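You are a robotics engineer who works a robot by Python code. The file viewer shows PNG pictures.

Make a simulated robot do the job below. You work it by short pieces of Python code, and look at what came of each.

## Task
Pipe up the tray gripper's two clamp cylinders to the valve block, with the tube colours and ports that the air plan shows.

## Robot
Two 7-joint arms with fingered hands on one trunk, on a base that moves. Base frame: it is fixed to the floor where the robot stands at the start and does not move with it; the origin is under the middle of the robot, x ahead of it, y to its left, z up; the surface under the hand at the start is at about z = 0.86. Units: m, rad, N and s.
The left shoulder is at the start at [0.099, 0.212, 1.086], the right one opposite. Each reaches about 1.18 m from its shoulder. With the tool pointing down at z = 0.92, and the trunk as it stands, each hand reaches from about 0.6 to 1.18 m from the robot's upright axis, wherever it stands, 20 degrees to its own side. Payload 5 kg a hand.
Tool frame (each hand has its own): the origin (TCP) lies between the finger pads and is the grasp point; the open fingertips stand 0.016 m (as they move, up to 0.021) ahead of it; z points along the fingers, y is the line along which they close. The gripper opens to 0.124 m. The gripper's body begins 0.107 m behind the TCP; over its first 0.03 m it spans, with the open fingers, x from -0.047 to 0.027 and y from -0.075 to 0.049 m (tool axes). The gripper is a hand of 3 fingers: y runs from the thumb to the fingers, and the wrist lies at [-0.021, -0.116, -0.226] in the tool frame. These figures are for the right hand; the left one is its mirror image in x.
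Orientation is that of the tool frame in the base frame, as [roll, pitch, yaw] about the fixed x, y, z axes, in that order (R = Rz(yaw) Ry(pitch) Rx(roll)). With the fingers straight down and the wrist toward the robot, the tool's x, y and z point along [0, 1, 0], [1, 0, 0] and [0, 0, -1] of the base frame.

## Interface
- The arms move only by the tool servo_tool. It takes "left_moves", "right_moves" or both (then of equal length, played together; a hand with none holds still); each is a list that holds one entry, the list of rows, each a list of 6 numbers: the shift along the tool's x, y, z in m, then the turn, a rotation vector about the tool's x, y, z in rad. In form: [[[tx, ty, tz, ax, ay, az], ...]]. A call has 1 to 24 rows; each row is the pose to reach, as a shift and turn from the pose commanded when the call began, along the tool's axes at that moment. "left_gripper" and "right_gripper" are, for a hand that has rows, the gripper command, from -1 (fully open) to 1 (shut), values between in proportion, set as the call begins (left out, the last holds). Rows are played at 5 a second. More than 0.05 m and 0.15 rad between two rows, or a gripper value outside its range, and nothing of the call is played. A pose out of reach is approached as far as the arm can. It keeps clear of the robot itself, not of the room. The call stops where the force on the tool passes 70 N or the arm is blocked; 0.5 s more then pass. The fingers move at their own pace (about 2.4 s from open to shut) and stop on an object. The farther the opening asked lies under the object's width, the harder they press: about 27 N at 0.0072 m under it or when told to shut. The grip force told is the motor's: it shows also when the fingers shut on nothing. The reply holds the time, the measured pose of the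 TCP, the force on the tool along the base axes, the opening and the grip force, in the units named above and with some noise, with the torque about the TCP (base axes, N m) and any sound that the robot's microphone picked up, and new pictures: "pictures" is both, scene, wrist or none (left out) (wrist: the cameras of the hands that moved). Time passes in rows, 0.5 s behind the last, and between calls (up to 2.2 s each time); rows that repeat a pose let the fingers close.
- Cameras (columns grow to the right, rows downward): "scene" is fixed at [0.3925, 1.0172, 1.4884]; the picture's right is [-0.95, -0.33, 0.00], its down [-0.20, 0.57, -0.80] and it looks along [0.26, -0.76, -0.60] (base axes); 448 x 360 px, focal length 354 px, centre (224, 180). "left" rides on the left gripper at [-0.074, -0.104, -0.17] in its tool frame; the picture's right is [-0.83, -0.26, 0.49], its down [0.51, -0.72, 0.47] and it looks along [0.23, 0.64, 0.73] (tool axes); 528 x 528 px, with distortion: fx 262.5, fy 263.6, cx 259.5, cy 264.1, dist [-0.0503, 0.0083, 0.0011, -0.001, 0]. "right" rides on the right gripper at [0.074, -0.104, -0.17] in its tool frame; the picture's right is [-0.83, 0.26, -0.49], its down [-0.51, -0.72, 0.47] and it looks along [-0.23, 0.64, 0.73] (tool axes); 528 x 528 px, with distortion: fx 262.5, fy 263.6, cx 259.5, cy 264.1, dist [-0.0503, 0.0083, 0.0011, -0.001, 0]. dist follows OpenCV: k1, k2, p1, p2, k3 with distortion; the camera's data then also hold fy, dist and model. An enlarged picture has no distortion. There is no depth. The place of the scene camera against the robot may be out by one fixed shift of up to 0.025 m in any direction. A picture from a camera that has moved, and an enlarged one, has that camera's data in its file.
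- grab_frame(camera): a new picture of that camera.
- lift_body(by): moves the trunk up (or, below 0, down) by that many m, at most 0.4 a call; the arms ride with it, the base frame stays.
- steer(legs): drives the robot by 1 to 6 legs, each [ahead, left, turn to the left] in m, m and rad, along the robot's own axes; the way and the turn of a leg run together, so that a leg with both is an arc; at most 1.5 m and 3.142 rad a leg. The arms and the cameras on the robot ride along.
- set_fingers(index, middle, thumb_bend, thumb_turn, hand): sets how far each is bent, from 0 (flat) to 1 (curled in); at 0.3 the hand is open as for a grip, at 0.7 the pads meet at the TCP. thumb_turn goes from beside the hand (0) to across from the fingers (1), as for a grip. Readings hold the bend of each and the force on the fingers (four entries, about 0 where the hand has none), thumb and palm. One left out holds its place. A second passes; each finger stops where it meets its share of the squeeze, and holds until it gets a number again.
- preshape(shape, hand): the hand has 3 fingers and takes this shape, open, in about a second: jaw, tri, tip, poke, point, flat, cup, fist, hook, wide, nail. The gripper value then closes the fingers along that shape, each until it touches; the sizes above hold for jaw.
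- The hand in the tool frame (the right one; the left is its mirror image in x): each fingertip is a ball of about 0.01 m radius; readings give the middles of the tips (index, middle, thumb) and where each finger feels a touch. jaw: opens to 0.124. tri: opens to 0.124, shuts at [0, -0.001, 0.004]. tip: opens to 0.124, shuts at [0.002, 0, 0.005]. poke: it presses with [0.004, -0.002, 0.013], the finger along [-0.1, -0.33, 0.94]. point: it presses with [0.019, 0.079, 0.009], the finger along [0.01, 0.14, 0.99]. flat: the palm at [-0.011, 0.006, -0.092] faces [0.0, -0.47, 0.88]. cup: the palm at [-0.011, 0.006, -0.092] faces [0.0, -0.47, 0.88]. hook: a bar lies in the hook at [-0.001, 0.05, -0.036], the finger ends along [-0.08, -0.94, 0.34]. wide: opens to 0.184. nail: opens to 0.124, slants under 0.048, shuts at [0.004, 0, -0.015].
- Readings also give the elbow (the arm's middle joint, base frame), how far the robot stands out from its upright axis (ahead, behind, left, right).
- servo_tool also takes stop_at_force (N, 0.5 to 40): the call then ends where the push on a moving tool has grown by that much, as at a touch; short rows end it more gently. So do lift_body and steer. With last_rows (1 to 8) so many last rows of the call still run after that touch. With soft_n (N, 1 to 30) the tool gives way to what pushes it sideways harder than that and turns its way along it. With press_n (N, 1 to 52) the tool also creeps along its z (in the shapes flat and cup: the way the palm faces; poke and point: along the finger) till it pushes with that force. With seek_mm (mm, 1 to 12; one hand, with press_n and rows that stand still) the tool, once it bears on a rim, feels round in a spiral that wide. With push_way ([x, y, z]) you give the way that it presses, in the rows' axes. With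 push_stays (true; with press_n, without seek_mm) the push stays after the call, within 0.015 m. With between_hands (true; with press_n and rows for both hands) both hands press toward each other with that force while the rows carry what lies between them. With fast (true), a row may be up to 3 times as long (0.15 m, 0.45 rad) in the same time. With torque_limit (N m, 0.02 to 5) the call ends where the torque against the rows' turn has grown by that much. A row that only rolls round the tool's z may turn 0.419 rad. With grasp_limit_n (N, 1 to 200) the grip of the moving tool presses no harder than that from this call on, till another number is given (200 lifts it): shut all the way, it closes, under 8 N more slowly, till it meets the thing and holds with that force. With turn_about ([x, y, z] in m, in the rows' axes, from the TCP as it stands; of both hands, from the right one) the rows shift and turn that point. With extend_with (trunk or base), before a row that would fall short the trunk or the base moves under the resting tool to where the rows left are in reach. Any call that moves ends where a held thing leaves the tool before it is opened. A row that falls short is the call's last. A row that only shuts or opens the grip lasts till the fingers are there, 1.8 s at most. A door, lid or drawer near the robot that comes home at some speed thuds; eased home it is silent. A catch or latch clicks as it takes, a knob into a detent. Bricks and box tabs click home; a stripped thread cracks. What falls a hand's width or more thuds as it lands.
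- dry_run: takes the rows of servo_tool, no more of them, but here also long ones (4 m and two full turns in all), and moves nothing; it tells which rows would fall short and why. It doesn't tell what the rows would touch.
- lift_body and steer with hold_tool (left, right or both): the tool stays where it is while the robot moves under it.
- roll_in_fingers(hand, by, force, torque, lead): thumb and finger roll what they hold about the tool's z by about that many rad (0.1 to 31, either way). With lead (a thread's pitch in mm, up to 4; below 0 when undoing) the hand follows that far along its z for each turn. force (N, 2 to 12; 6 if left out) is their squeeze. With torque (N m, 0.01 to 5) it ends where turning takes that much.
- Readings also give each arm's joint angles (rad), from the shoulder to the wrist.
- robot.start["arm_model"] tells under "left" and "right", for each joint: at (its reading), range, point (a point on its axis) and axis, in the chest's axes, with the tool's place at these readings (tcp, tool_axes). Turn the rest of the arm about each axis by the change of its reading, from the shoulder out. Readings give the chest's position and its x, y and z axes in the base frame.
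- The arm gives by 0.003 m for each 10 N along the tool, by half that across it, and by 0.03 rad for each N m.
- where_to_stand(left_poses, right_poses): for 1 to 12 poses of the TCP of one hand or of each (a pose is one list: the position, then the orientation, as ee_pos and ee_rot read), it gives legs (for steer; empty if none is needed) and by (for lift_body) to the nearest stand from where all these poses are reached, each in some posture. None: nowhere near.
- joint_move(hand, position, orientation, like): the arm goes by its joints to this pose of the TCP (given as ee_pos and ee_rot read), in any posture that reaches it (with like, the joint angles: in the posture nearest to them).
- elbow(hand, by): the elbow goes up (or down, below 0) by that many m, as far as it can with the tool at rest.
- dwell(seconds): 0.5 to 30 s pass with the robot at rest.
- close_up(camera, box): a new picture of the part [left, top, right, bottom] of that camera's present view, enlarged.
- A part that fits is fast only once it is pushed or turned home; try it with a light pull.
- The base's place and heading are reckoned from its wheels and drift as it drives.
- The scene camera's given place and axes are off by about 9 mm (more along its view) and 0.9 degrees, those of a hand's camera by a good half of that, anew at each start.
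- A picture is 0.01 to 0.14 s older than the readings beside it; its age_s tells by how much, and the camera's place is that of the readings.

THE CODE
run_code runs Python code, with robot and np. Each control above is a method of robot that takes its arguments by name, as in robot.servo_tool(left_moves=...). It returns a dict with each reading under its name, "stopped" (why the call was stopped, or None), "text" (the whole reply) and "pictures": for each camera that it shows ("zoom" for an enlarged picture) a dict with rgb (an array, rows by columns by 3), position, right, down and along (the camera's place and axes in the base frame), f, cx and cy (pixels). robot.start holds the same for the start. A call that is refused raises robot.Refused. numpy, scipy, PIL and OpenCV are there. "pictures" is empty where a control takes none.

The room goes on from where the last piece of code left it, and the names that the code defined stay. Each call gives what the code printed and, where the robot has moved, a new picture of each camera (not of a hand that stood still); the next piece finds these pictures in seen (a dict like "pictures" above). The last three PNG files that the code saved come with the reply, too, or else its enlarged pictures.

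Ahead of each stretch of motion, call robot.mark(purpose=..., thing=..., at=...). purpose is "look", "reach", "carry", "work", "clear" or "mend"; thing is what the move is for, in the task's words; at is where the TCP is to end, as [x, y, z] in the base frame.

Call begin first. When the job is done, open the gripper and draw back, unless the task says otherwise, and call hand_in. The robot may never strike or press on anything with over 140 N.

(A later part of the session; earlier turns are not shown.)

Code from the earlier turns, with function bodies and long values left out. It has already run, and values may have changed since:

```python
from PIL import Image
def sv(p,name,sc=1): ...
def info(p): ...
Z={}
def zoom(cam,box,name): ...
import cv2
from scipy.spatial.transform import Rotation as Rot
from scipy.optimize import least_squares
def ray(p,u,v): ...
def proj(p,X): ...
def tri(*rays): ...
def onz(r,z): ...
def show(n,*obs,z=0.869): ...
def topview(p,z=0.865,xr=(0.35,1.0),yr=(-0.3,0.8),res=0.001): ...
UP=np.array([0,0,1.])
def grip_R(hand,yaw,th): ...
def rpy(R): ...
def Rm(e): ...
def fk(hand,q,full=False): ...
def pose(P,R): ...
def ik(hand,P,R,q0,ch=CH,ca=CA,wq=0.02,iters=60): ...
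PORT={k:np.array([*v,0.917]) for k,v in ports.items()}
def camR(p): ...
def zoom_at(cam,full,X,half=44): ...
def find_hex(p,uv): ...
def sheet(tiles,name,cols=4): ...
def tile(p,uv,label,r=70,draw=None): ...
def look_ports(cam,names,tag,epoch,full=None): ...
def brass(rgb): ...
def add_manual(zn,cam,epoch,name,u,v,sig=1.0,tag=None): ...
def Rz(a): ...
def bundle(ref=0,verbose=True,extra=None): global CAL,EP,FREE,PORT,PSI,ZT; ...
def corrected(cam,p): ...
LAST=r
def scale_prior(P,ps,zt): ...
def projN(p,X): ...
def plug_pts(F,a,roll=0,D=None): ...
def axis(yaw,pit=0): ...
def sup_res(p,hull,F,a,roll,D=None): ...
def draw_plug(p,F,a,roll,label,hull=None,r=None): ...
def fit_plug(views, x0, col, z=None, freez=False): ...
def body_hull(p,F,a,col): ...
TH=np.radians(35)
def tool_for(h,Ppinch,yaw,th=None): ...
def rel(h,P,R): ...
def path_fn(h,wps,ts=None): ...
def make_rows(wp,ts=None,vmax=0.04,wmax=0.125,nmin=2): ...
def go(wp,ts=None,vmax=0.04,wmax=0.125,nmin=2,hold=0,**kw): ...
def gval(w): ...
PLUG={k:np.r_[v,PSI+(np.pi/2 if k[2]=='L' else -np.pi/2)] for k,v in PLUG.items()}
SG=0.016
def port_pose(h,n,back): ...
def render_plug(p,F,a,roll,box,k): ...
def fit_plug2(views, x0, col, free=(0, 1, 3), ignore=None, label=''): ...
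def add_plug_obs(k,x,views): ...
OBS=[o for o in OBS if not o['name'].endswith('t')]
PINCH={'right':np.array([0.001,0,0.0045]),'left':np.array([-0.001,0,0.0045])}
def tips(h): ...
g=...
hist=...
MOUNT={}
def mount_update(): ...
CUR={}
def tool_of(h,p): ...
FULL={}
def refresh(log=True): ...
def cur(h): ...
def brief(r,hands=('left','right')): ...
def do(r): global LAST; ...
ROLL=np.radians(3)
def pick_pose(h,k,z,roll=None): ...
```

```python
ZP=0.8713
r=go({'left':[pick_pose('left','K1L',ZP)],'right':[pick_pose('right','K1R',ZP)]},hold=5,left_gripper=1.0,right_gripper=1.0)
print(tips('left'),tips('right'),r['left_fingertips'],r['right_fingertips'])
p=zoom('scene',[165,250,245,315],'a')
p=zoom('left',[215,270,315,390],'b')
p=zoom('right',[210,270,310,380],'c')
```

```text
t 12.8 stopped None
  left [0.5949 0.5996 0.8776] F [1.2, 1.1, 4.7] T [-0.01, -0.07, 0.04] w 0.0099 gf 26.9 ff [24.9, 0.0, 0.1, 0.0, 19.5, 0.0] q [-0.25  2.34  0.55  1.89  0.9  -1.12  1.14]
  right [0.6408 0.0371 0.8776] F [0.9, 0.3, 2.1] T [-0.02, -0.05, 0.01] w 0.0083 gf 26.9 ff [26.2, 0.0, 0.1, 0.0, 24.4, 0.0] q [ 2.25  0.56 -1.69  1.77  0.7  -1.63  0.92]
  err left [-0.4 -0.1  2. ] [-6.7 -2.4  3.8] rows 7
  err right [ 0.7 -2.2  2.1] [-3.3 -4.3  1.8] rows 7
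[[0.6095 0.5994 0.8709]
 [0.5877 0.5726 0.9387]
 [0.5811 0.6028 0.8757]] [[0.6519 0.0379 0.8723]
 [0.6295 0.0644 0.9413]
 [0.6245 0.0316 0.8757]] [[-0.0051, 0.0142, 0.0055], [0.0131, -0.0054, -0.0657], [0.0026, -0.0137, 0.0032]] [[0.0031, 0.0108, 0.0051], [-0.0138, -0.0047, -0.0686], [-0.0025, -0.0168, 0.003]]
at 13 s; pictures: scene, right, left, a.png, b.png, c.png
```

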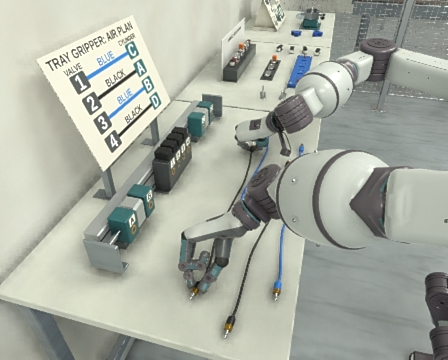

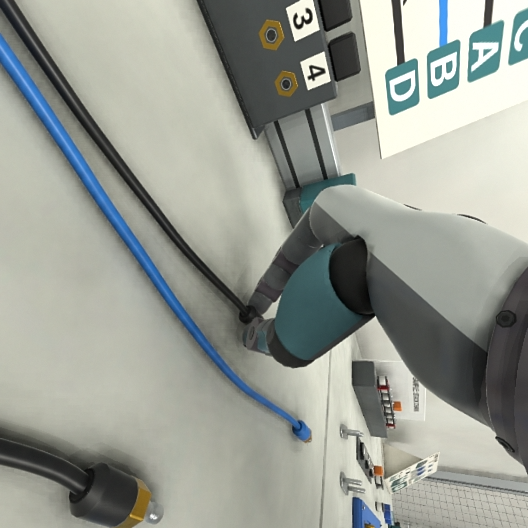

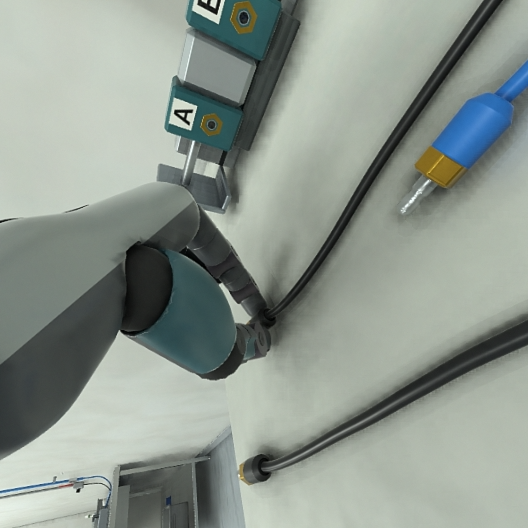

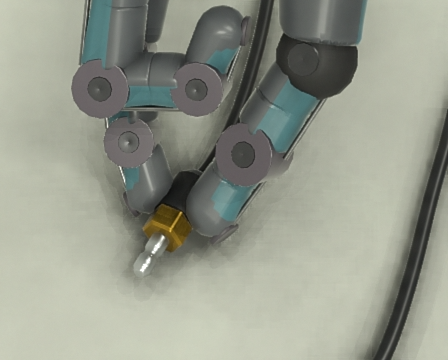

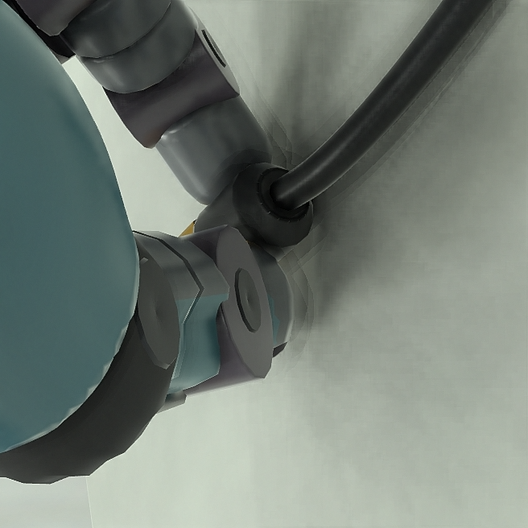

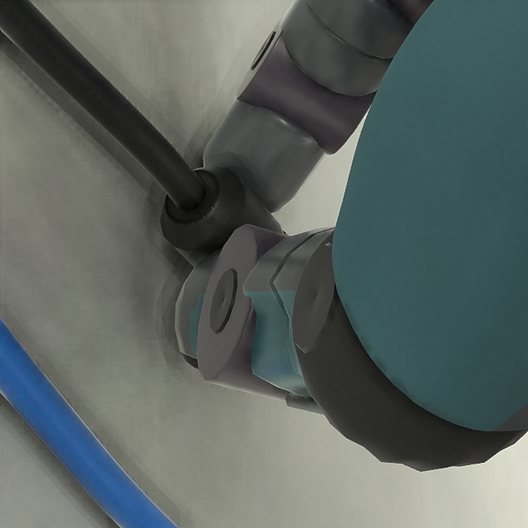

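```python
def shift(h,d):
    P,R=cur(h); return P+np.array(d,float),R
robot.mark(purpose='carry',thing='black tube (for 4 to D)',at=[float(v) for v in port_pose('left','4',0.025)[0]])
r=go({'left':[shift('left',[0,-0.001,0.018])],'right':[shift('right',[0,0.001,0.018])]},vmax=0.007)
print(tips('left'),tips('right'),r['left_fingertips'],r['right_fingertips'])
p=zoom('scene',[165,245,245,310],'a')
p=zoom('left',[215,270,315,390],'b')
p=zoom('right',[210,270,310,380],'c')
```

```text
t 14.4 stopped stopped in row 4 (right hand): the held thing left the tool; the commanded pose is now the measured one
  left [0.5963 0.5983 0.8919] F [0.8, -0.2, 0.1] T [0.01, 0.03, 0.0] w 0.011 gf 12.2 ff [10.3, 0.0, 0.1, 0.1, 10.6, 0.1] q [-0.22  2.34  0.55  1.9   0.93 -1.13  1.12]
  right [0.6421 0.0403 0.8913] F [-0.1, 0.0, 0.3] T [0.02, -0.02, -0.04] w 0.0 gf 3.8 ff [0.0, 0.0, 0.0, 0.0, 0.0, 0.0] q [ 2.26  0.56 -1.68  1.77  0.72 -1.64  0.91]
  err left [ 1.4 -0.3 -3.7] [ 0.5  6.  -3.8] rows 4
  err right [ 1.3  2.1 -4.3] [-1.2  2.4 -0.4] rows 4
[[0.6101 0.5998 0.8871]
 [0.5917 0.5684 0.9577]
 [0.581  0.5986 0.8892]] [[0.6494 0.0417 0.8859]
 [0.6327 0.0618 0.9447]
 [0.6306 0.0364 0.8879]] [[-0.0024, 0.0136, 0.0049], [0.0132, -0.0029, -0.0712], [-0.0002, -0.0153, 0.0022]] [[0.0039, 0.0071, 0.0044], [-0.0127, -0.0042, -0.0568], [-0.0006, -0.012, 0.0038]]
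at 14 s; pictures: scene, right, left, a.png, b.png, c.png
```

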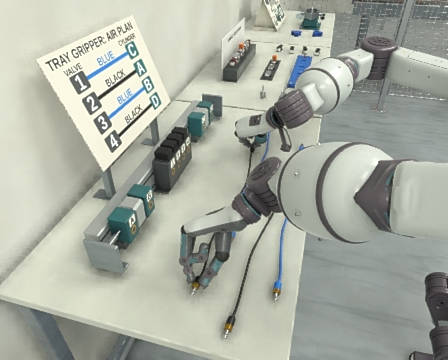

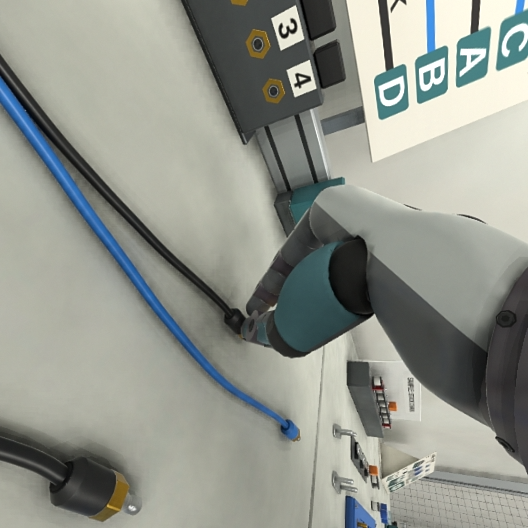

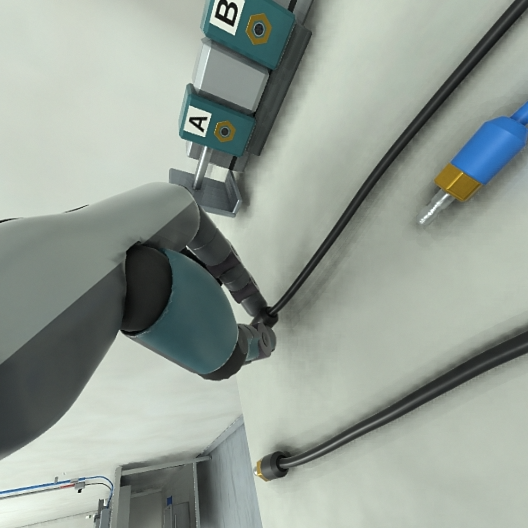

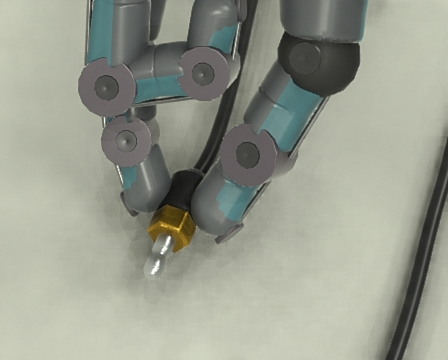

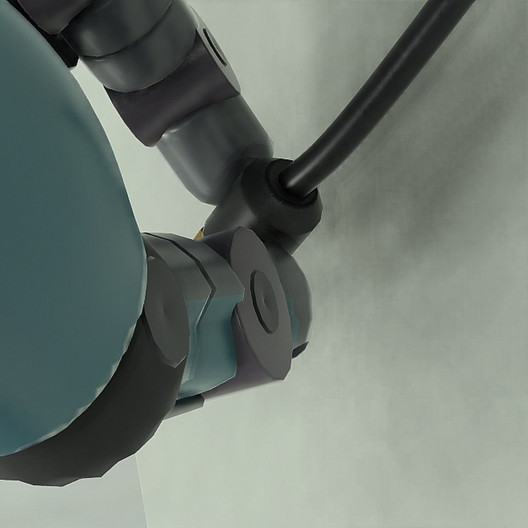

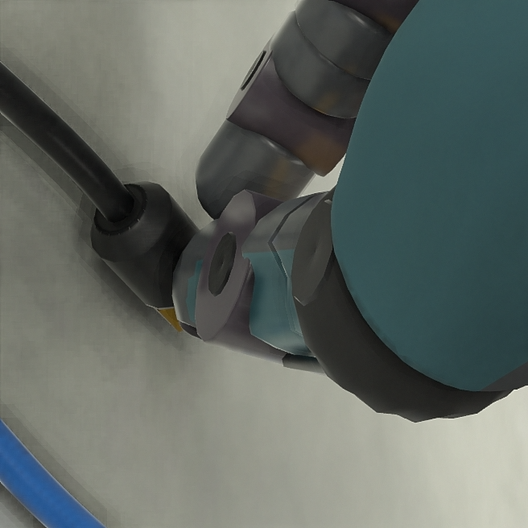

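```python
P,R=cur('left'); ps=corrected('scene',Z['a'])
def on_tool_x(h,p,u,v,x):
    P,R=cur(h); o,d=ray(p,u,v); o=R.T@(o-P); d=R.T@d; return o+d*(x-o[0])/d[0]
for n,u,v,x in [('mid PIP',106,88,0.03),('mid DIP',202,73,0.025),('mid tip',222,22,0.0132),('idx DIP',126,141,0.008),('idx tip',146,190,-0.0024),('th IP',248,153,0.011),('th tip',213,212,0),('th MCP',308,56,0.012)]:
    print(n,on_tool_x('left',ps,u,v,x))
pl=zoom('left',[225,280,313,368],'b'); p2=zoom('scene',[160,255,235,315],'a')
x,c,t=fit_plug2([('scene',p2),('left',pl)],[0.596,0.614,PLUG['K1L'][2],0,0.881,0],'K',free=(0,1,2,3,4,5)); print(x,c)
F=np.r_[x[:2],x[4]]; a=axis(x[2],x[5]); print('in tool',R.T@(F-P),R.T@a, 'pinch pt',F-a*0.016, tips('left'))
sheet(t,'fit.png',2)
p=zoom('scene',[175,262,225,302],'c')
p=zoom('scene',[225,115,300,175],'d')
```

```text
mid PIP [ 0.03    0.0283 -0.0377]
mid DIP [ 0.025  -0.0042 -0.0506]
mid tip [ 0.0132 -0.0051 -0.0672]
idx DIP [ 0.008   0.0228 -0.0131]
idx tip [-0.0024  0.0141  0.0068]
th IP [ 0.011  -0.0239 -0.022 ]
th tip [ 0.     -0.0133  0.007 ]
th MCP [ 0.012  -0.0385 -0.0628]
[ 0.5975  0.6119  1.3828  0.2845  0.8777 -0.3798] 126.96692203564751
in tool [0.003  0.0013 0.0194] [0.5253 0.2028 0.8264] pinch pt [0.5948 0.5973 0.8836] [[0.6101 0.5998 0.8871]
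 [0.5917 0.5684 0.9577]
 [0.581  0.5986 0.8892]]
at 14 s; pictures: fit.png, c.png, d.png
```

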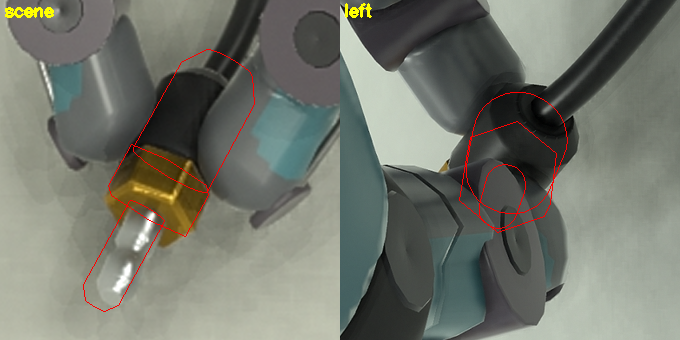

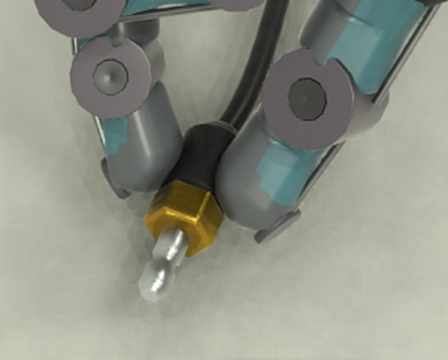

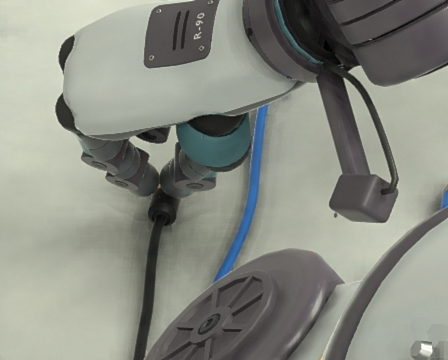

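```python
pl=zoom('left',[225,280,313,368],'b')
pc=corrected('scene',Z['c']); im=cv2.resize(np.asarray(Z['c']['rgb']).astype(np.uint8),None,fx=2,fy=2,interpolation=cv2.INTER_CUBIC)
def balls(im,p,h,k=1,r=0.01):
    for T in tips(h)[[0,2]]:
        uv=projN(p,T); sc=p['f']/((T-p['position'])@p['along']); cv2.circle(im,tuple(int(v) for v in (uv+0.5)*k),int(r*sc*k),(0,255,0),1)
balls(im,pc,'left',2); Image.fromarray(im).save('c.png')
im=np.asarray(pl['rgb']).astype(np.uint8).copy(); balls(im,corrected('left',pl),'left'); Image.fromarray(im).save('b.png')
```

```text
at 14 s; pictures: c.png, b.png
```

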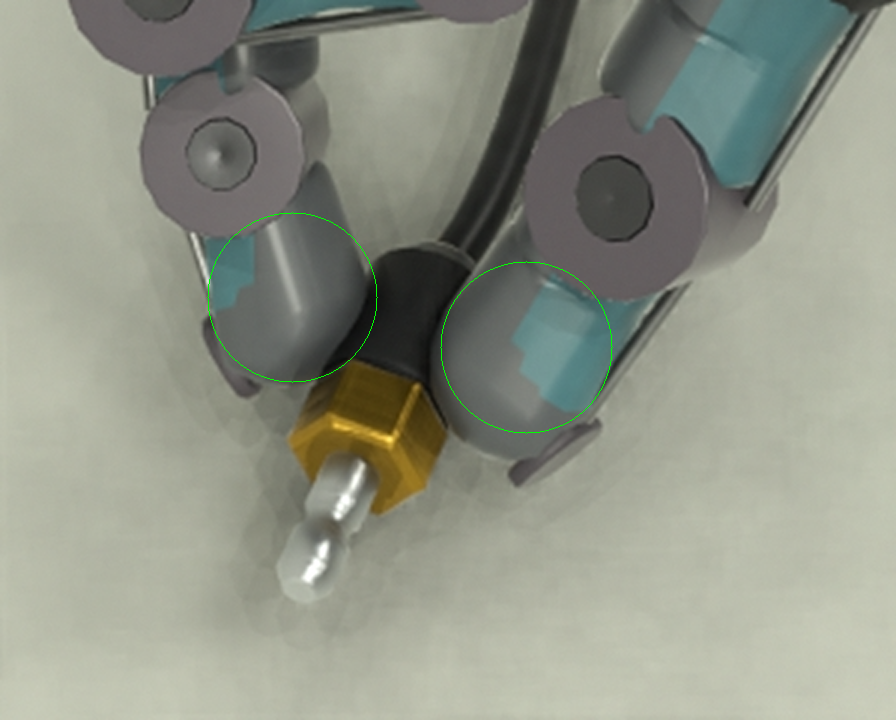

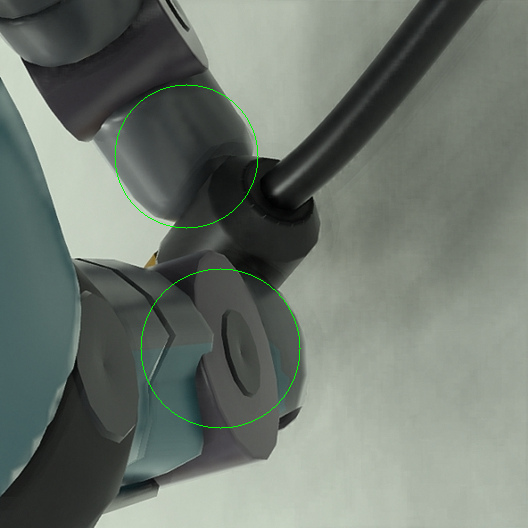

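```python
def solve_plug(obs,x0,prior=None):
    # obs: (picture, s along the axis, u, v); x=(x,y,z,yaw,pitch)
    def f(x):
        F=x[:3]; a=axis(x[3],x[4]); r=[]
        for p,s_,u,v in obs:
            X=F+a*s_; sc=p['f']/((X-p['position'])@p['along']); r+=list((projN(p,X)-[u,v])/sc*1000)
        r+=list((x-x0)/np.array([0.02,0.02,0.02,0.5,0.5]))
        if prior: r+=list(prior(F,a))
        return r
    so=least_squares(f,x0,x_scale=[1e-3]*3+[0.05]*2); return so.x,np.round(so.fun,2)
plc=corrected('left',pl)
x,res=solve_plug([(pc,0.0175,305/2,580/2),(pc,0,357/2,462/2),(plc,-0.029,277,192)],np.array([0.596,0.614,0.881,1.6,0]))
print(x,np.degrees(x[3:]),res); F=x[:3]; a=axis(*x[3:]); print('pinch pt',F-a*0.014,tips('left'))
for T in tips('left')[[0,2]]: print('s',(T-F)@a,'dist',np.linalg.norm(np.cross(T-F,a)))
sheet([draw_plug(pc,F,a,0.3,'s'),draw_plug(plc,F,a,0.3,'l')],'fit.png',2)
```

```text
[0.5948 0.6164 0.8844 1.648  0.0741] [94.4209  4.2448] [ 0.03  0.1  -0.07 -0.13  0.03  0.04 -0.06  0.12  0.17  0.1   0.15]
pinch pt [0.5959 0.6024 0.8834] [[0.6101 0.5998 0.8871]
 [0.5917 0.5684 0.9577]
 [0.581  0.5986 0.8892]]
s -0.017398766750646114 dist 0.014462845882755914
s -0.01625370659122633 dist 0.016267266340983653
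at 14 s; pictures: fit.png
```

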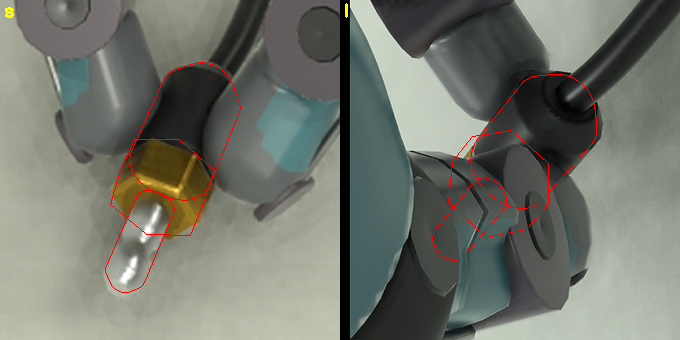

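```python
robot.mark(purpose='mend',thing='black tube, right plug',at=[float(v) for v in pick_pose('right','K1R',ZP)[0]])
r=go({'right':[shift('right',[0,0,0])]},right_gripper=gval(0.032))
def plug_views(k,cams,z=None):
    vs=[]
    for cam in cams:
        full=robot.grab_frame(camera=cam)['pictures'][cam]; X=np.r_[PLUG[k][:2],z or ZT]-axis(PLUG[k][2])*0.006
        p=zoom_at(cam,corrected(cam,full),X,half=30 if cam=='scene' else 48)
        if p is not None: vs.append((cam,p))
    return vs
vs=plug_views('K1R',['right','scene'])
x,c,t=fit_plug2(vs,[*PLUG['K1R'],0,ZT,0],'K',free=(0,1,2,3)); print(x,np.degrees(x[2]),PLUG['K1R']); sheet(t,'fit.png',2)
print(tips('right'),r['right_fingertips'],r['left_fingertips'])
```

```text
t 15.8 stopped None
  left [0.5963 0.5982 0.892 ] F [-0.3, -0.3, 0.6] T [0.02, 0.0, 0.01] w 0.011 gf 11.9 ff [10.3, 0.0, 0.1, 0.0, 10.6, 0.1] q [-0.22  2.34  0.55  1.9   0.93 -1.13  1.12]
  right [0.642  0.0402 0.8914] F [0.7, -0.1, 0.3] T [0.02, 0.04, -0.01] w 0.0302 gf 0.2 ff [0.1, 0.0, 0.0, 0.0, 0.0, 0.1] q [ 2.26  0.56 -1.68  1.77  0.72 -1.64  0.91]
  err right [-0.1 -0.1  0.1] [ 0.1 -0.2 -0. ] rows 2
[ 0.6395  0.0233 -1.3132  0.0472  0.8673  0.    ] -75.24198337044743 [ 0.6421  0.0217 -1.4676]
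[[0.6668 0.0402 0.8882]
 [0.6326 0.0617 0.9448]
 [0.6156 0.0354 0.8873]] [[0.0005, 0.0245, 0.0052], [-0.0127, -0.0042, -0.0568], [-0.0001, -0.0269, 0.0034]] [[-0.0024, 0.0136, 0.0049], [0.0132, -0.0029, -0.0712], [-0.0002, -0.0153, 0.0022]]
at 16 s; pictures: scene, right, fit.png
```

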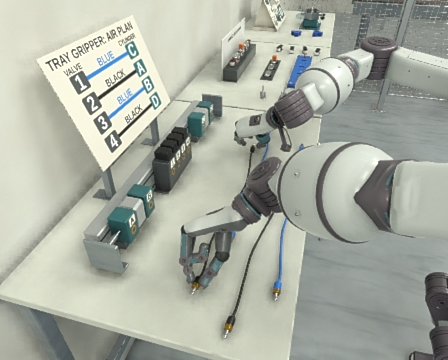

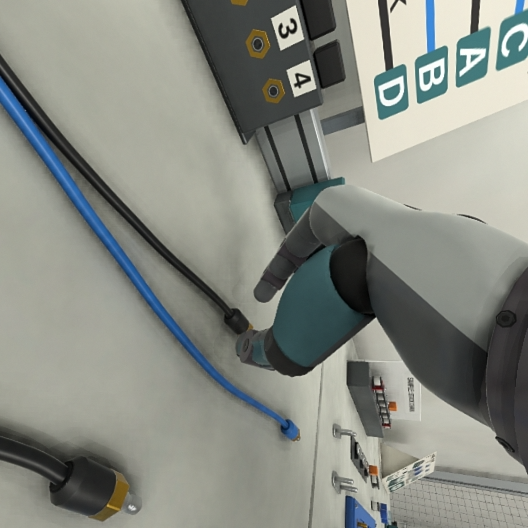

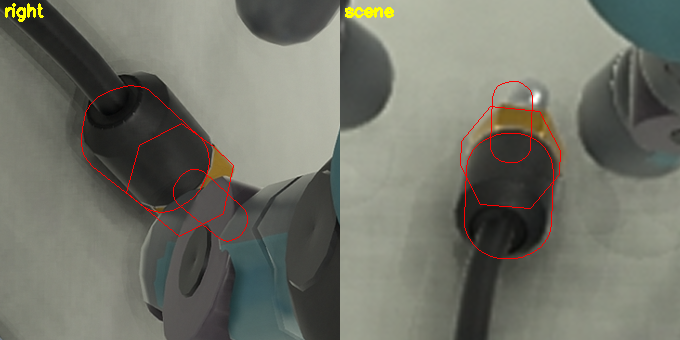

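```python
def untile(p,F,a,u,v):
    sc=p['f']/((F-p['position'])@p['along']); k=170/int(0.03*sc); return projN(p,F-a*0.008)+(np.array([u,v],float)-170)/k
F=np.r_[x[:2],x[4]]; a=axis(x[2]); p0=corrected(*vs[0]); p1=corrected(*vs[1])
flat=lambda F,a:[(F[2]-ZT)*2000,a[2]*50]
y,res=solve_plug([(p0,-0.029,*untile(p0,F,a,111,99)),(p1,-0.029,*untile(p1,F,a,162,228)),(p1,0.016,*untile(p1,F,a,189,97))],np.r_[F,-1.47,0],flat)
print(y,np.degrees(y[3:]),res)
sheet([draw_plug(p,y[:3],axis(*y[3:]),0.1,'') for p in (p0,p1)],'fit.png',2)
```

```text
[ 0.6383  0.0233  0.8675 -1.4206 -0.0033] [-81.3927  -0.1879] [ 0.34  1.1  -0.95  0.79 -0.04  0.42 -0.06 -0.    0.01  0.1  -0.01  0.42
 -0.16]
at 16 s; pictures: fit.png
```

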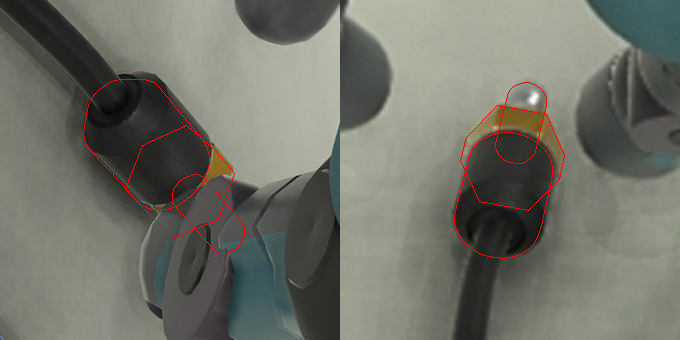

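```python
PLUG['K1R']=np.array([0.639,0.0233,np.radians(-82.5)])
PINCH={'right':np.array([0.001,-0.001,0.0045]),'left':np.array([-0.001,-0.001,0.0045])}
robot.mark(purpose='mend',thing='black tube, right plug',at=[float(v) for v in pick_pose('right','K1R',ZP)[0]])
r=go({'right':[pick_pose('right','K1R',0.879),pick_pose('right','K1R',0.867)]},vmax=0.003,right_gripper=gval(0.025),stop_at_force=4)
print(tips('right'),r['right_fingertips'])
p=zoom('scene',[230,130,275,166],'a')
p=zoom('right',[215,280,303,368],'c')
```

```text
t 18.6 stopped stopped in row 11 (right hand): the force on the tool changed by as much as was asked; the commanded pose now lies on the row's line, as far along as the tool got
  left [0.596  0.5982 0.8921] F [0.0, 0.3, 0.2] T [0.03, 0.06, 0.01] w 0.0106 gf 12.2 ff [10.0, 0.1, 0.1, 0.0, 10.3, 0.0] q [-0.22  2.34  0.55  1.9   0.93 -1.13  1.12]
  right [0.6386 0.0418 0.8781] F [-0.7, 0.8, 2.1] T [-0.02, 0.06, 0.0] w 0.0255 gf 0.1 ff [0.0, 0.1, 0.1, 0.1, 2.3, 0.1] q [ 2.24  0.57 -1.67  1.78  0.7  -1.62  0.91]
  err right [1.1 0.8 6.8] [ 1.9  1.8 -0.1] rows 11
[[0.6607 0.0442 0.8737]
 [0.6288 0.0628 0.9317]
 [0.6167 0.0364 0.8739]] [[0.0028, 0.022, 0.0048], [-0.0127, -0.0042, -0.0568], [-0.0003, -0.0226, 0.004]]
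at 19 s; pictures: scene, right, a.png, c.png
```

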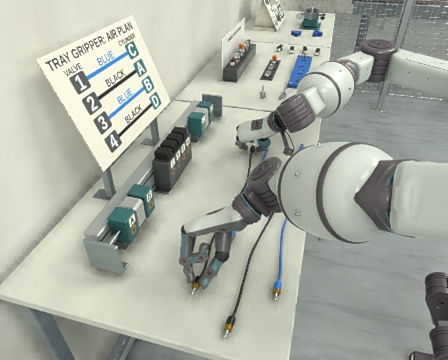

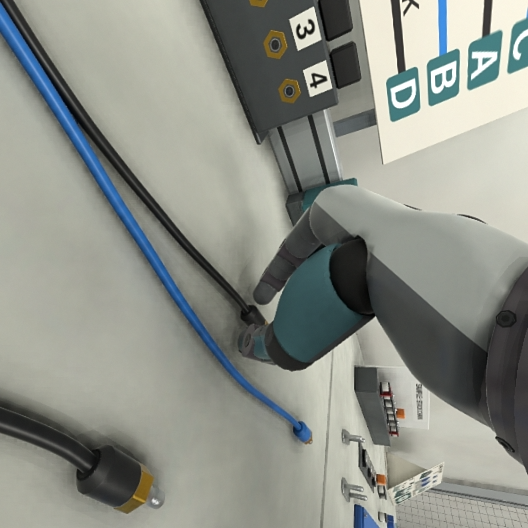

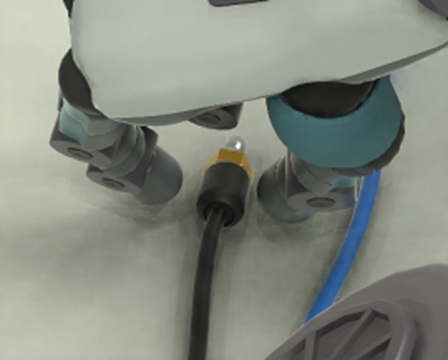

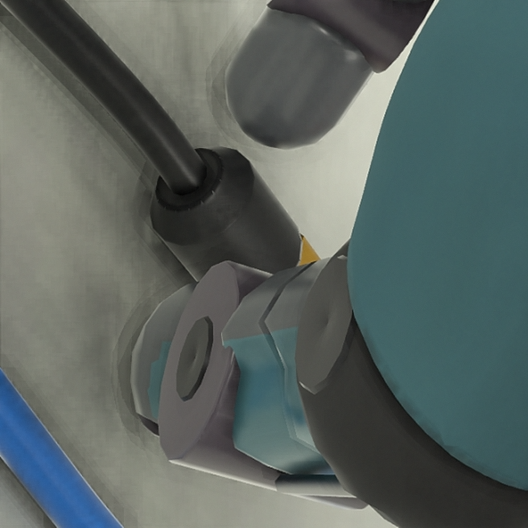

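```python
ROLL=0.0
PINCH={'right':np.array([0.001,-0.0005,0.0045]),'left':np.array([-0.001,-0.0005,0.0045])}
r=go({'right':[pick_pose('right','K1R',0.8715)]},hold=1)
print(tips('right'),r['right_fingertips'])
r=go({'right':[shift('right',[0,0,0])]},hold=2,right_gripper=1.0,grasp_limit_n=11)
print(tips('right'),r['right_fingertips'])
p=zoom('scene',[230,130,275,166],'a')
p=zoom('right',[215,280,303,368],'c')
```

```text
t 19.6 stopped None
  left [0.596  0.5983 0.8921] F [-0.1, 0.3, -0.6] T [0.02, 0.01, -0.02] w 0.0106 gf 11.9 ff [10.0, 0.0, 0.0, 0.0, 10.4, 0.0] q [-0.22  2.34  0.55  1.9   0.93 -1.13  1.12]
  right [0.6348 0.0421 0.8772] F [0.1, 0.0, 4.4] T [-0.03, -0.08, 0.0] w 0.0279 gf 6.2 ff [3.5, 0.0, 0.0, 0.0, 1.0, 0.0] q [ 2.24  0.56 -1.67  1.76  0.74 -1.63  0.87]
  err right [-2.4  1.1  1.4] [-3.1 -2.6 -1. ] rows 3
[[0.6572 0.0437 0.8715]
 [0.6276 0.0637 0.9309]
 [0.612  0.0375 0.8747]] [[0.0023, 0.0224, 0.0054], [-0.0127, -0.0042, -0.0568], [0.0001, -0.0232, 0.0029]]
t 20.9 stopped None
  left [0.5959 0.5984 0.8922] F [-0.2, 0.3, 0.0] T [0.01, 0.02, 0.02] w 0.0106 gf 11.8 ff [10.0, 0.0, 0.1, 0.0, 10.3, 0.1] q [-0.22  2.34  0.56  1.9   0.93 -1.13  1.12]
  right [0.6349 0.0425 0.8774] F [0.4, 0.2, 4.7] T [-0.02, -0.06, 0.0] w 0.0165 gf 11.7 ff [10.0, 0.1, 0.1, 0.1, 7.0, 0.0] q [ 2.24  0.56 -1.67  1.76  0.74 -1.63  0.87]
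  err right [0.1 0.4 0.2] [ 0.8 -1.5  0.4] rows 4
[[0.6505 0.0442 0.8718]
 [0.6261 0.0707 0.9422]
 [0.6215 0.0399 0.8756]] [[0.003, 0.0157, 0.0048], [-0.0135, -0.0048, -0.0698], [0.0003, -0.0136, 0.0019]]
at 21 s; pictures: scene, right, a.png, c.png
```

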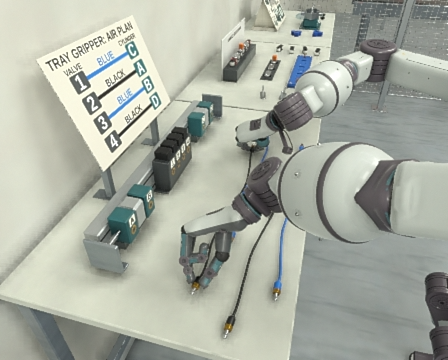

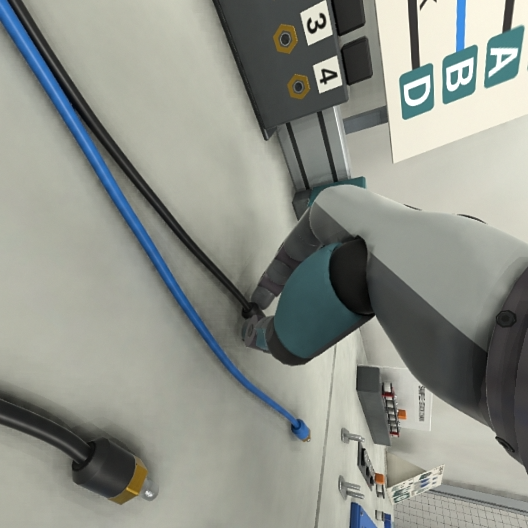

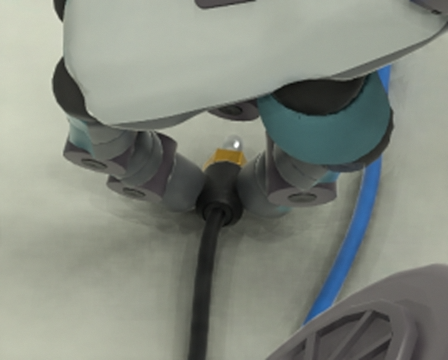

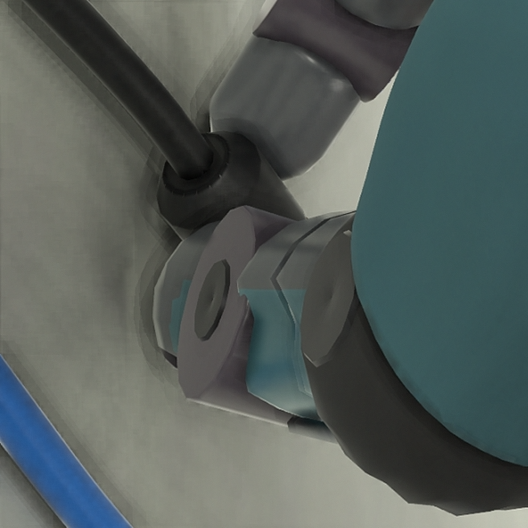

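```python
robot.mark(purpose='carry',thing='black tube (for 4 to D)',at=[float(v) for v in port_pose('right','D',0.03)[0]])
r=go({'left':[shift('left',[0.002,-0.003,0.012])],'right':[shift('right',[0.002,0.001,0.027])]},vmax=0.008,grasp_limit_n=11)
print(tips('left'),tips('right'),r['left_fingertips'],r['right_fingertips'])
p=zoom('scene',[228,122,273,158],'a')
p=zoom('right',[215,280,303,368],'c')
p=zoom('scene',[172,255,222,295],'b')
```

```text
t 22.3 stopped None
  left [0.5974 0.5944 0.9038] F [-0.3, -0.4, -0.1] T [0.0, 0.0, 0.01] w 0.0094 gf 5.1 ff [3.9, 0.0, 0.0, 0.0, 3.9, 0.1] q [-0.21  2.35  0.56  1.89  0.95 -1.13  1.1 ]
  right [0.6368 0.0409 0.902 ] F [-0.3, 0.3, 0.4] T [-0.02, -0.01, -0.01] w 0.0164 gf 4.9 ff [2.8, 0.0, 0.1, 0.1, 2.7, 0.0] q [ 2.26  0.56 -1.64  1.76  0.77 -1.65  0.84]
  err left [-0.5 -1.  -0.4] [ 1.2 -0.5  1.3] rows 5
  err right [-0.1 -2.6 -2.4] [0.9 3.8 1. ] rows 5
[[0.6121 0.5957 0.8995]
 [0.5925 0.564  0.9685]
 [0.582  0.5967 0.9009]] [[0.6531 0.0428 0.8976]
 [0.6292 0.0692 0.966 ]
 [0.622  0.0388 0.8989]] [[-0.0025, 0.0145, 0.0044], [0.0122, -0.0034, -0.0705], [0.0013, -0.0154, 0.0035]] [[0.0023, 0.0165, 0.0037], [-0.013, -0.0038, -0.0691], [0.0016, -0.0149, 0.0026]]
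at 22 s; pictures: scene, right, left, a.png, c.png, b.png
```

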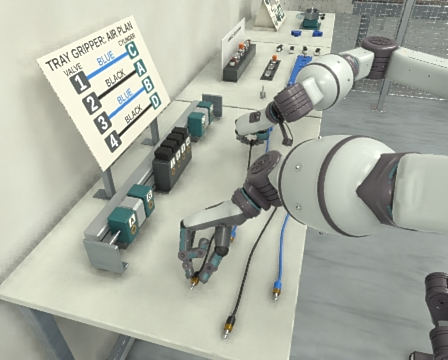

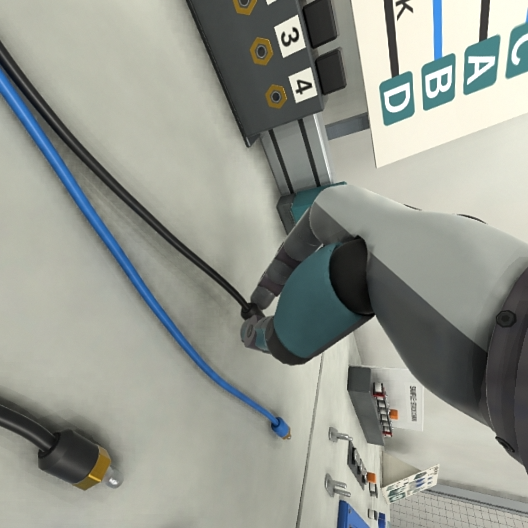

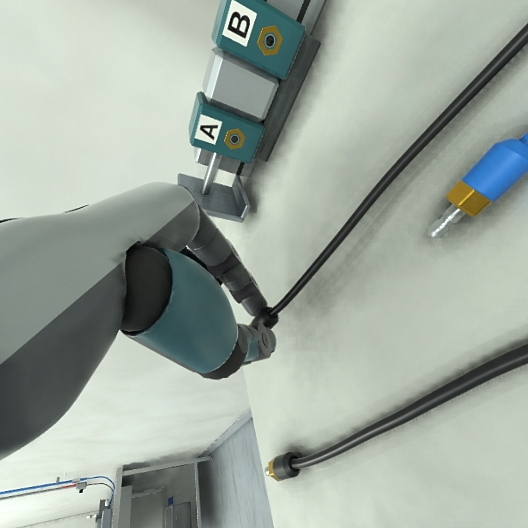

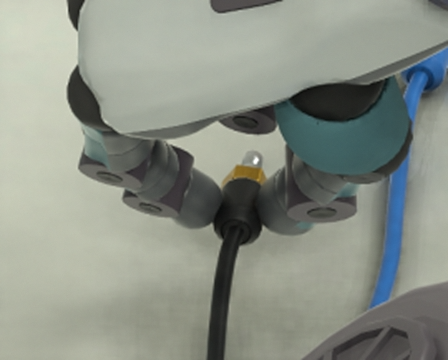

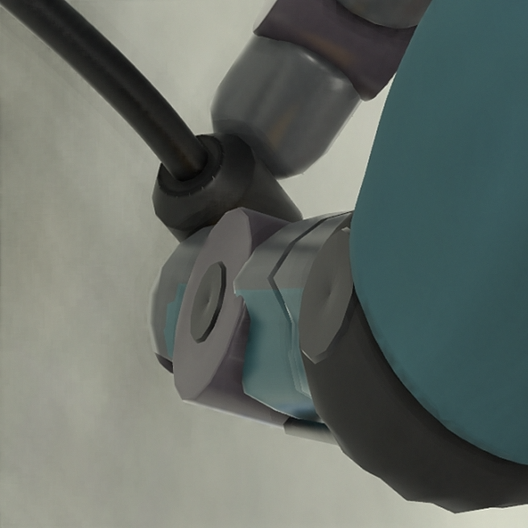

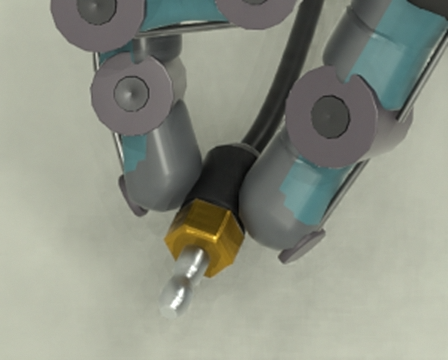

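```python
d=np.radians
def port_pose(h,n,back,up=0.0045): return tool_for(h,PORT[n]-axis(PSI)*(SG+back)+UP*up,PSI)
WL=[tool_for('left',(0.635,0.545,0.96),d(72)),tool_for('left',(0.70,0.36,0.985),d(28)),tool_for('left',(0.735,0.195,0.95),d(6)),port_pose('left','4',0.034)]
WR=[tool_for('right',(0.655,0.04,0.955),d(-63)),tool_for('right',(0.715,-0.01,0.98),d(-21)),tool_for('right',(0.752,-0.058,0.948),d(1.5)),port_pose('right','D',0.034)]
rows=make_rows({'left':WL,'right':WR},ts=[0.25,0.6,0.87,1.0],vmax=0.036,wmax=0.11)
for h in ['left','right']: print(len(rows[h+'_moves'][0]),robot.dry_run(**{h+'_moves':rows[h+'_moves']})['text'])
```

```text
24 left hand would fall short: row 20, 21, 22, 23, 24 (row 20: joint 2 at its end (1 is at the shoulder); short by 0.005 m and 0.0 rad; another posture of the arm reaches the last pose; with extend_with the robot looks for a place from which the rows are in reach)
left fingertips at the last pose, as now bent (base frame): [[0.753, 0.16, 0.917], [0.722, 0.176, 0.987], [0.754, 0.191, 0.92]]
24 every row is in reach
right fingertips at the last pose, as now bent (base frame): [[0.768, -0.047, 0.918], [0.74, -0.069, 0.986], [0.77, -0.078, 0.919]]
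at 22 s; pictures: scene
```

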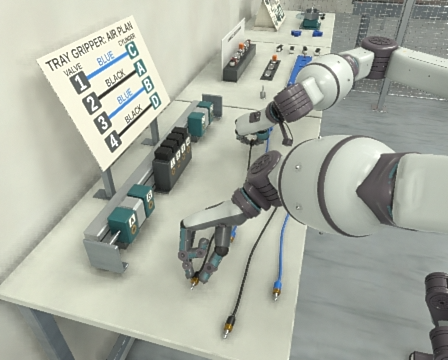

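```python
def nominal_inh(h,sg=0.0175,drop=0.0045):
    R=grip_R(h,0,TH); a=R.T@np.array([1.,0,0]); return PINCH[h]+a*sg+R.T@(-UP)*drop,a
INH={h:nominal_inh(h) for h in ['left','right']}
def plug_pose(h,F,yaw,roll=0.0,pit=0.0):
    # roll>0: wrist outward (finger side up)
    ax=axis(yaw,pit); R=grip_R(h,yaw,TH); R=Rot.from_rotvec(axis(yaw)*roll*(-1 if h=='left' else 1)).as_matrix()@R
    a=R@INH[h][1]; v=np.cross(a,ax); n=np.linalg.norm(v)
    if n>1e-9: R=Rot.from_rotvec(v/n*np.arctan2(n,a@ax)).as_matrix()@R
    return np.array(F,float)-R@INH[h][0],R
def at_port(h,n,back,roll=0.0,dl=0.0,dz=0.0): return plug_pose(h,PORT[n]-axis(PSI)*back+axis(PSI+np.pi/2)*dl+UP*dz,PSI,roll)
for roll in (10,18,25):
    WL=[plug_pose('left',(0.64,0.56,0.956),d(72)),plug_pose('left',(0.715,0.368,0.98),d(28),d(roll/2)),plug_pose('left',(0.752,0.197,0.945),d(6),d(roll)),at_port('left','4',0.033,d(roll))]
    rows=make_rows({'left':WL},ts=[0.25,0.6,0.87,1.0],vmax=0.036,wmax=0.11)['left_moves'][0]
    rows=rows[1::2]+[rel('left',*at_port('left','4',b,d(roll))) for b in (0.02,0.0,-0.02)]
    print(roll,len(rows),robot.dry_run(left_moves=[rows])['text'])
    P,R=at_port('left','4',0,d(roll)); print(ik('left',P,R,LAST['left_joint angles'],ch=np.array(LAST['chest position']),ca=np.array(LAST['chest axes']).T))
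```

```text
10 15 left hand would fall short: row 13, 14, 15 (row 13: joint 2 at its end (1 is at the shoulder); short by 0.011 m and 0.0 rad; another posture of the arm reaches the last pose; with extend_with the robot looks for a place from which the rows are in reach)
left fingertips at the last pose, as now bent (base frame): [[0.806, 0.164, 0.92], [0.773, 0.192, 0.986], [0.806, 0.196, 0.918]]
(array([-0.5999,  2.5656,  0.965 ,  1.3199, -0.4648,  0.315 ,  1.6337]), np.float64(0.10871620540660841), np.float64(0.0), array([0.2876, 0.6211, 1.2153]))
18 15 left hand would fall short: row 14, 15 (row 14: joint 2 at its end (1 is at the shoulder); short by 0.007 m and 0.0 rad; another posture of the arm reaches the last pose; with extend_with the robot looks for a place from which the rows are in reach)
left fingertips at the last pose, as now bent (base frame): [[0.806, 0.165, 0.922], [0.772, 0.202, 0.983], [0.806, 0.196, 0.915]]
(array([-0.6584,  2.5656,  1.0221,  1.3171, -0.1671,  0.2936,  1.3435]), np.float64(0.06948686019389383), np.float64(0.0), array([0.2942, 0.6202, 1.1936]))
25 15 left hand would fall short: row 15 (row 15: joint 2 at its end (1 is at the shoulder); short by 0.013 m and 0.0 rad; another posture of the arm reaches the last pose; with extend_with the robot looks for a place from which the rows are in reach)
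left fingertips at the last pose, as now bent (base frame): [[0.806, 0.166, 0.924], [0.772, 0.21, 0.979], [0.806, 0.196, 0.913]]
(array([-0.7346,  2.5656,  1.1099,  1.3136,  0.025 ,  0.2993,  1.1377]), np.float64(0.030446106622686035), np.float64(0.0), array([0.3009, 0.6189, 1.1652]))
at 22 s; pictures: scene
```

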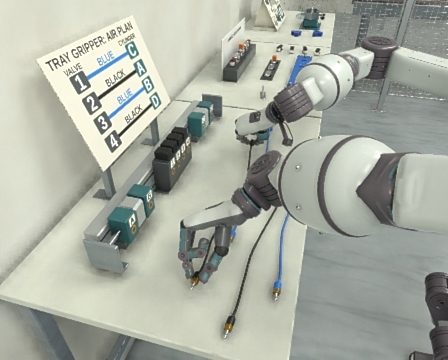

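```python
ch0=np.array(LAST['chest position']); ca0=np.array(LAST['chest axes']).T; print(ch0)
qL=LAST['left_joint angles']; qR=LAST['right_joint angles']
qLi=[-0.63,2.16,1.17,1.46,2.27,-0.71,-1.57]
for dx,dy in [(0,-0.1),(0.03,-0.12),(0.03,-0.16),(0.0,-0.14)]:
    print('stand',dx,dy); ch=ch0+[dx,dy,0]
    o=[]
    for k in ['B1L','K2L','B2L']:
        q,e,m,el=ik('left',*pick_pose('left',k,0.872),qL,ch,ca0); o.append('%s %.3f/%.2f'%(k,e,m))
    for n,ro in [('4',0),('4',10),('1',15),('B',0),('A',0)]:
        q,e,m,el=ik('left',*at_port('left',n,0,d(ro)),qLi,ch,ca0); o.append('%s %.3f/%.2f/q6 %.2f'%(n,e,m,q[5]))
    print(' ',o); o=[]
    for k in ['B1R','K2R','B2R']:
        q,e,m,el=ik('right',*pick_pose('right',k,0.872),qR,ch,ca0); o.append('%s %.3f/%.2f/%.2f'%(k,e,m,el[2]))
    for n,ro in [('D',0),('C',0),('3',-12),('2',-12)]:
        q,e,m,el=ik('right',*at_port('right',n,0,d(ro)),qR,ch,ca0); o.append('%s %.3f/%.2f/q4 %.2f'%(n,e,m,q[3]))
    print(' ',o)
```

```text
[-0.1276  0.1731  1.1049]
stand 0 -0.1
  ['B1L 0.000/0.27', 'K2L 0.000/0.53', 'B2L 0.000/0.27', '4 0.000/0.03/q6 -0.64', '4 0.000/0.08/q6 -0.55', '1 0.000/0.24/q6 -0.65', 'B 0.000/0.31/q6 -0.84', 'A 0.000/0.35/q6 -0.96']
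  ['B1R 0.000/0.38/1.12', 'K2R 0.000/0.26/1.22', 'B2R 0.000/0.25/1.20', 'D 0.000/0.83/q4 1.16', 'C 0.000/0.81/q4 1.19', '3 0.000/0.56/q4 1.04', '2 0.000/0.48/q4 0.98']
stand 0.03 -0.12
  ['B1L 0.000/0.32', 'K2L 0.000/0.48', 'B2L 0.000/0.21', '4 0.000/0.10/q6 -0.60', '4 0.000/0.16/q6 -0.52', '1 0.000/0.29/q6 -0.63', 'B 0.000/0.39/q6 -0.83', 'A 0.000/0.39/q6 -0.95']
  ['B1R 0.000/0.34/1.13', 'K2R 0.000/0.26/1.24', 'B2R 0.000/0.24/1.22', 'D 0.000/0.81/q4 1.29', 'C 0.000/0.79/q4 1.31', '3 0.000/0.57/q4 1.14', '2 0.000/0.50/q4 1.08']
stand 0.03 -0.16
  ['B1L 0.000/0.37', 'K2L 0.000/0.54', 'B2L 0.000/0.25', '4 0.000/0.15/q6 -0.62', '4 0.000/0.20/q6 -0.55', '1 0.000/0.28/q6 -0.69', 'B 0.000/0.40/q6 -0.88', 'A 0.000/0.36/q6 -1.02']
  ['B1R 0.000/0.32/1.14', 'K2R 0.000/0.26/1.24', 'B2R 0.000/0.25/1.23', 'D 0.000/0.80/q4 1.29', 'C 0.000/0.79/q4 1.29', '3 0.000/0.49/q4 1.06', '2 0.000/0.41/q4 0.99']
stand 0.0 -0.14
  ['B1L 0.000/0.32', 'K2L 0.000/0.58', 'B2L 0.000/0.30', '4 0.000/0.08/q6 -0.65', '4 0.000/0.13/q6 -0.58', '1 0.000/0.26/q6 -0.71', 'B 0.000/0.33/q6 -0.90', 'A 0.000/0.33/q6 -1.03']
  ['B1R 0.000/0.36/1.13', 'K2R 0.000/0.26/1.23', 'B2R 0.000/0.25/1.21', 'D 0.000/0.82/q4 1.17', 'C 0.000/0.80/q4 1.17', '3 0.000/0.48/q4 0.96', '2 0.000/0.40/q4 0.88']
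at 22 s; pictures: none, as the robot has not moved
```

```python
OBS+=look_ports('left','AB','v3',1)+look_ports('right','34','v3',1)
robot.mark(purpose='carry',thing='black tube (for 4 to D)',at=[float(v) for v in at_port('left','4',0.033)[0]])
r=go({'left':[plug_pose('left',(0.625,0.555,0.96),d(70))],'right':[plug_pose('right',(0.655,0.055,0.96),d(-60))]},vmax=0.025,wmax=0.09,grasp_limit_n=18)
if r['stopped'] is None and min(r['left_gripper_force'],r['right_gripper_force'])>3:
    r=do(robot.steer(legs=[[0.04,-0.14,0.0]])); print(r['robot x, y, heading'])
print(r['left_fingertips'],r['right_fingertips'])
```

```text
t 24.1 stopped None
  left [0.6186 0.5359 0.9666] F [-0.9, 0.3, 0.1] T [0.03, -0.01, 0.05] w 0.0084 gf 8.2 ff [7.1, 0.0, 0.0, 0.0, 7.6, 0.1] q [-0.11  2.34  0.59  1.9   1.06 -0.89  0.71]
  right [0.6454 0.073  0.9678] F [-0.1, -1.4, 0.2] T [0.01, 0.01, 0.02] w 0.0138 gf 8.4 ff [5.6, 0.1, 0.0, 0.0, 5.6, 0.1] q [ 2.33  0.62 -1.59  1.81  0.86 -1.4   0.52]
  err left [-0.3 -0.8 -2.1] [-4.5 -0.8  6.3] rows 6
  err right [-0.4  1.1 -0.9] [ 2.1  2.9 -0.7] rows 6
t 26.2 stopped stopped in leg 1: the held thing left the tool; the commanded pose is now the measured one
  left [0.6232 0.5263 0.9681] F [0.7, -0.4, -0.7] T [0.03, 0.02, -0.04] w 0.0084 gf 7.6 ff [7.0, 0.0, 0.0, 0.1, 7.5, 0.1] q [-0.11  2.34  0.59  1.9   1.06 -0.88  0.7 ]
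  right [0.6484 0.0627 0.9683] F [-0.4, 0.4, -0.8] T [-0.01, 0.03, 0.0] w 0.0 gf 11.8 ff [0.1, 0.0, 0.1, 0.0, 0.0, 0.0] q [ 2.33  0.62 -1.59  1.82  0.86 -1.4   0.52]
  > heard: thud
[-0.2065, 0.1633, 0.007]
[[-0.0024, 0.0139, 0.0052], [0.0119, -0.0028, -0.0712], [0.0009, -0.0152, 0.004]] [[0.0043, 0.0051, 0.0055], [-0.0123, -0.005, -0.058], [-0.001, -0.0119, 0.0041]]
at 26 s; pictures: scene, right, left, ports_left.png, ports_right.png
```

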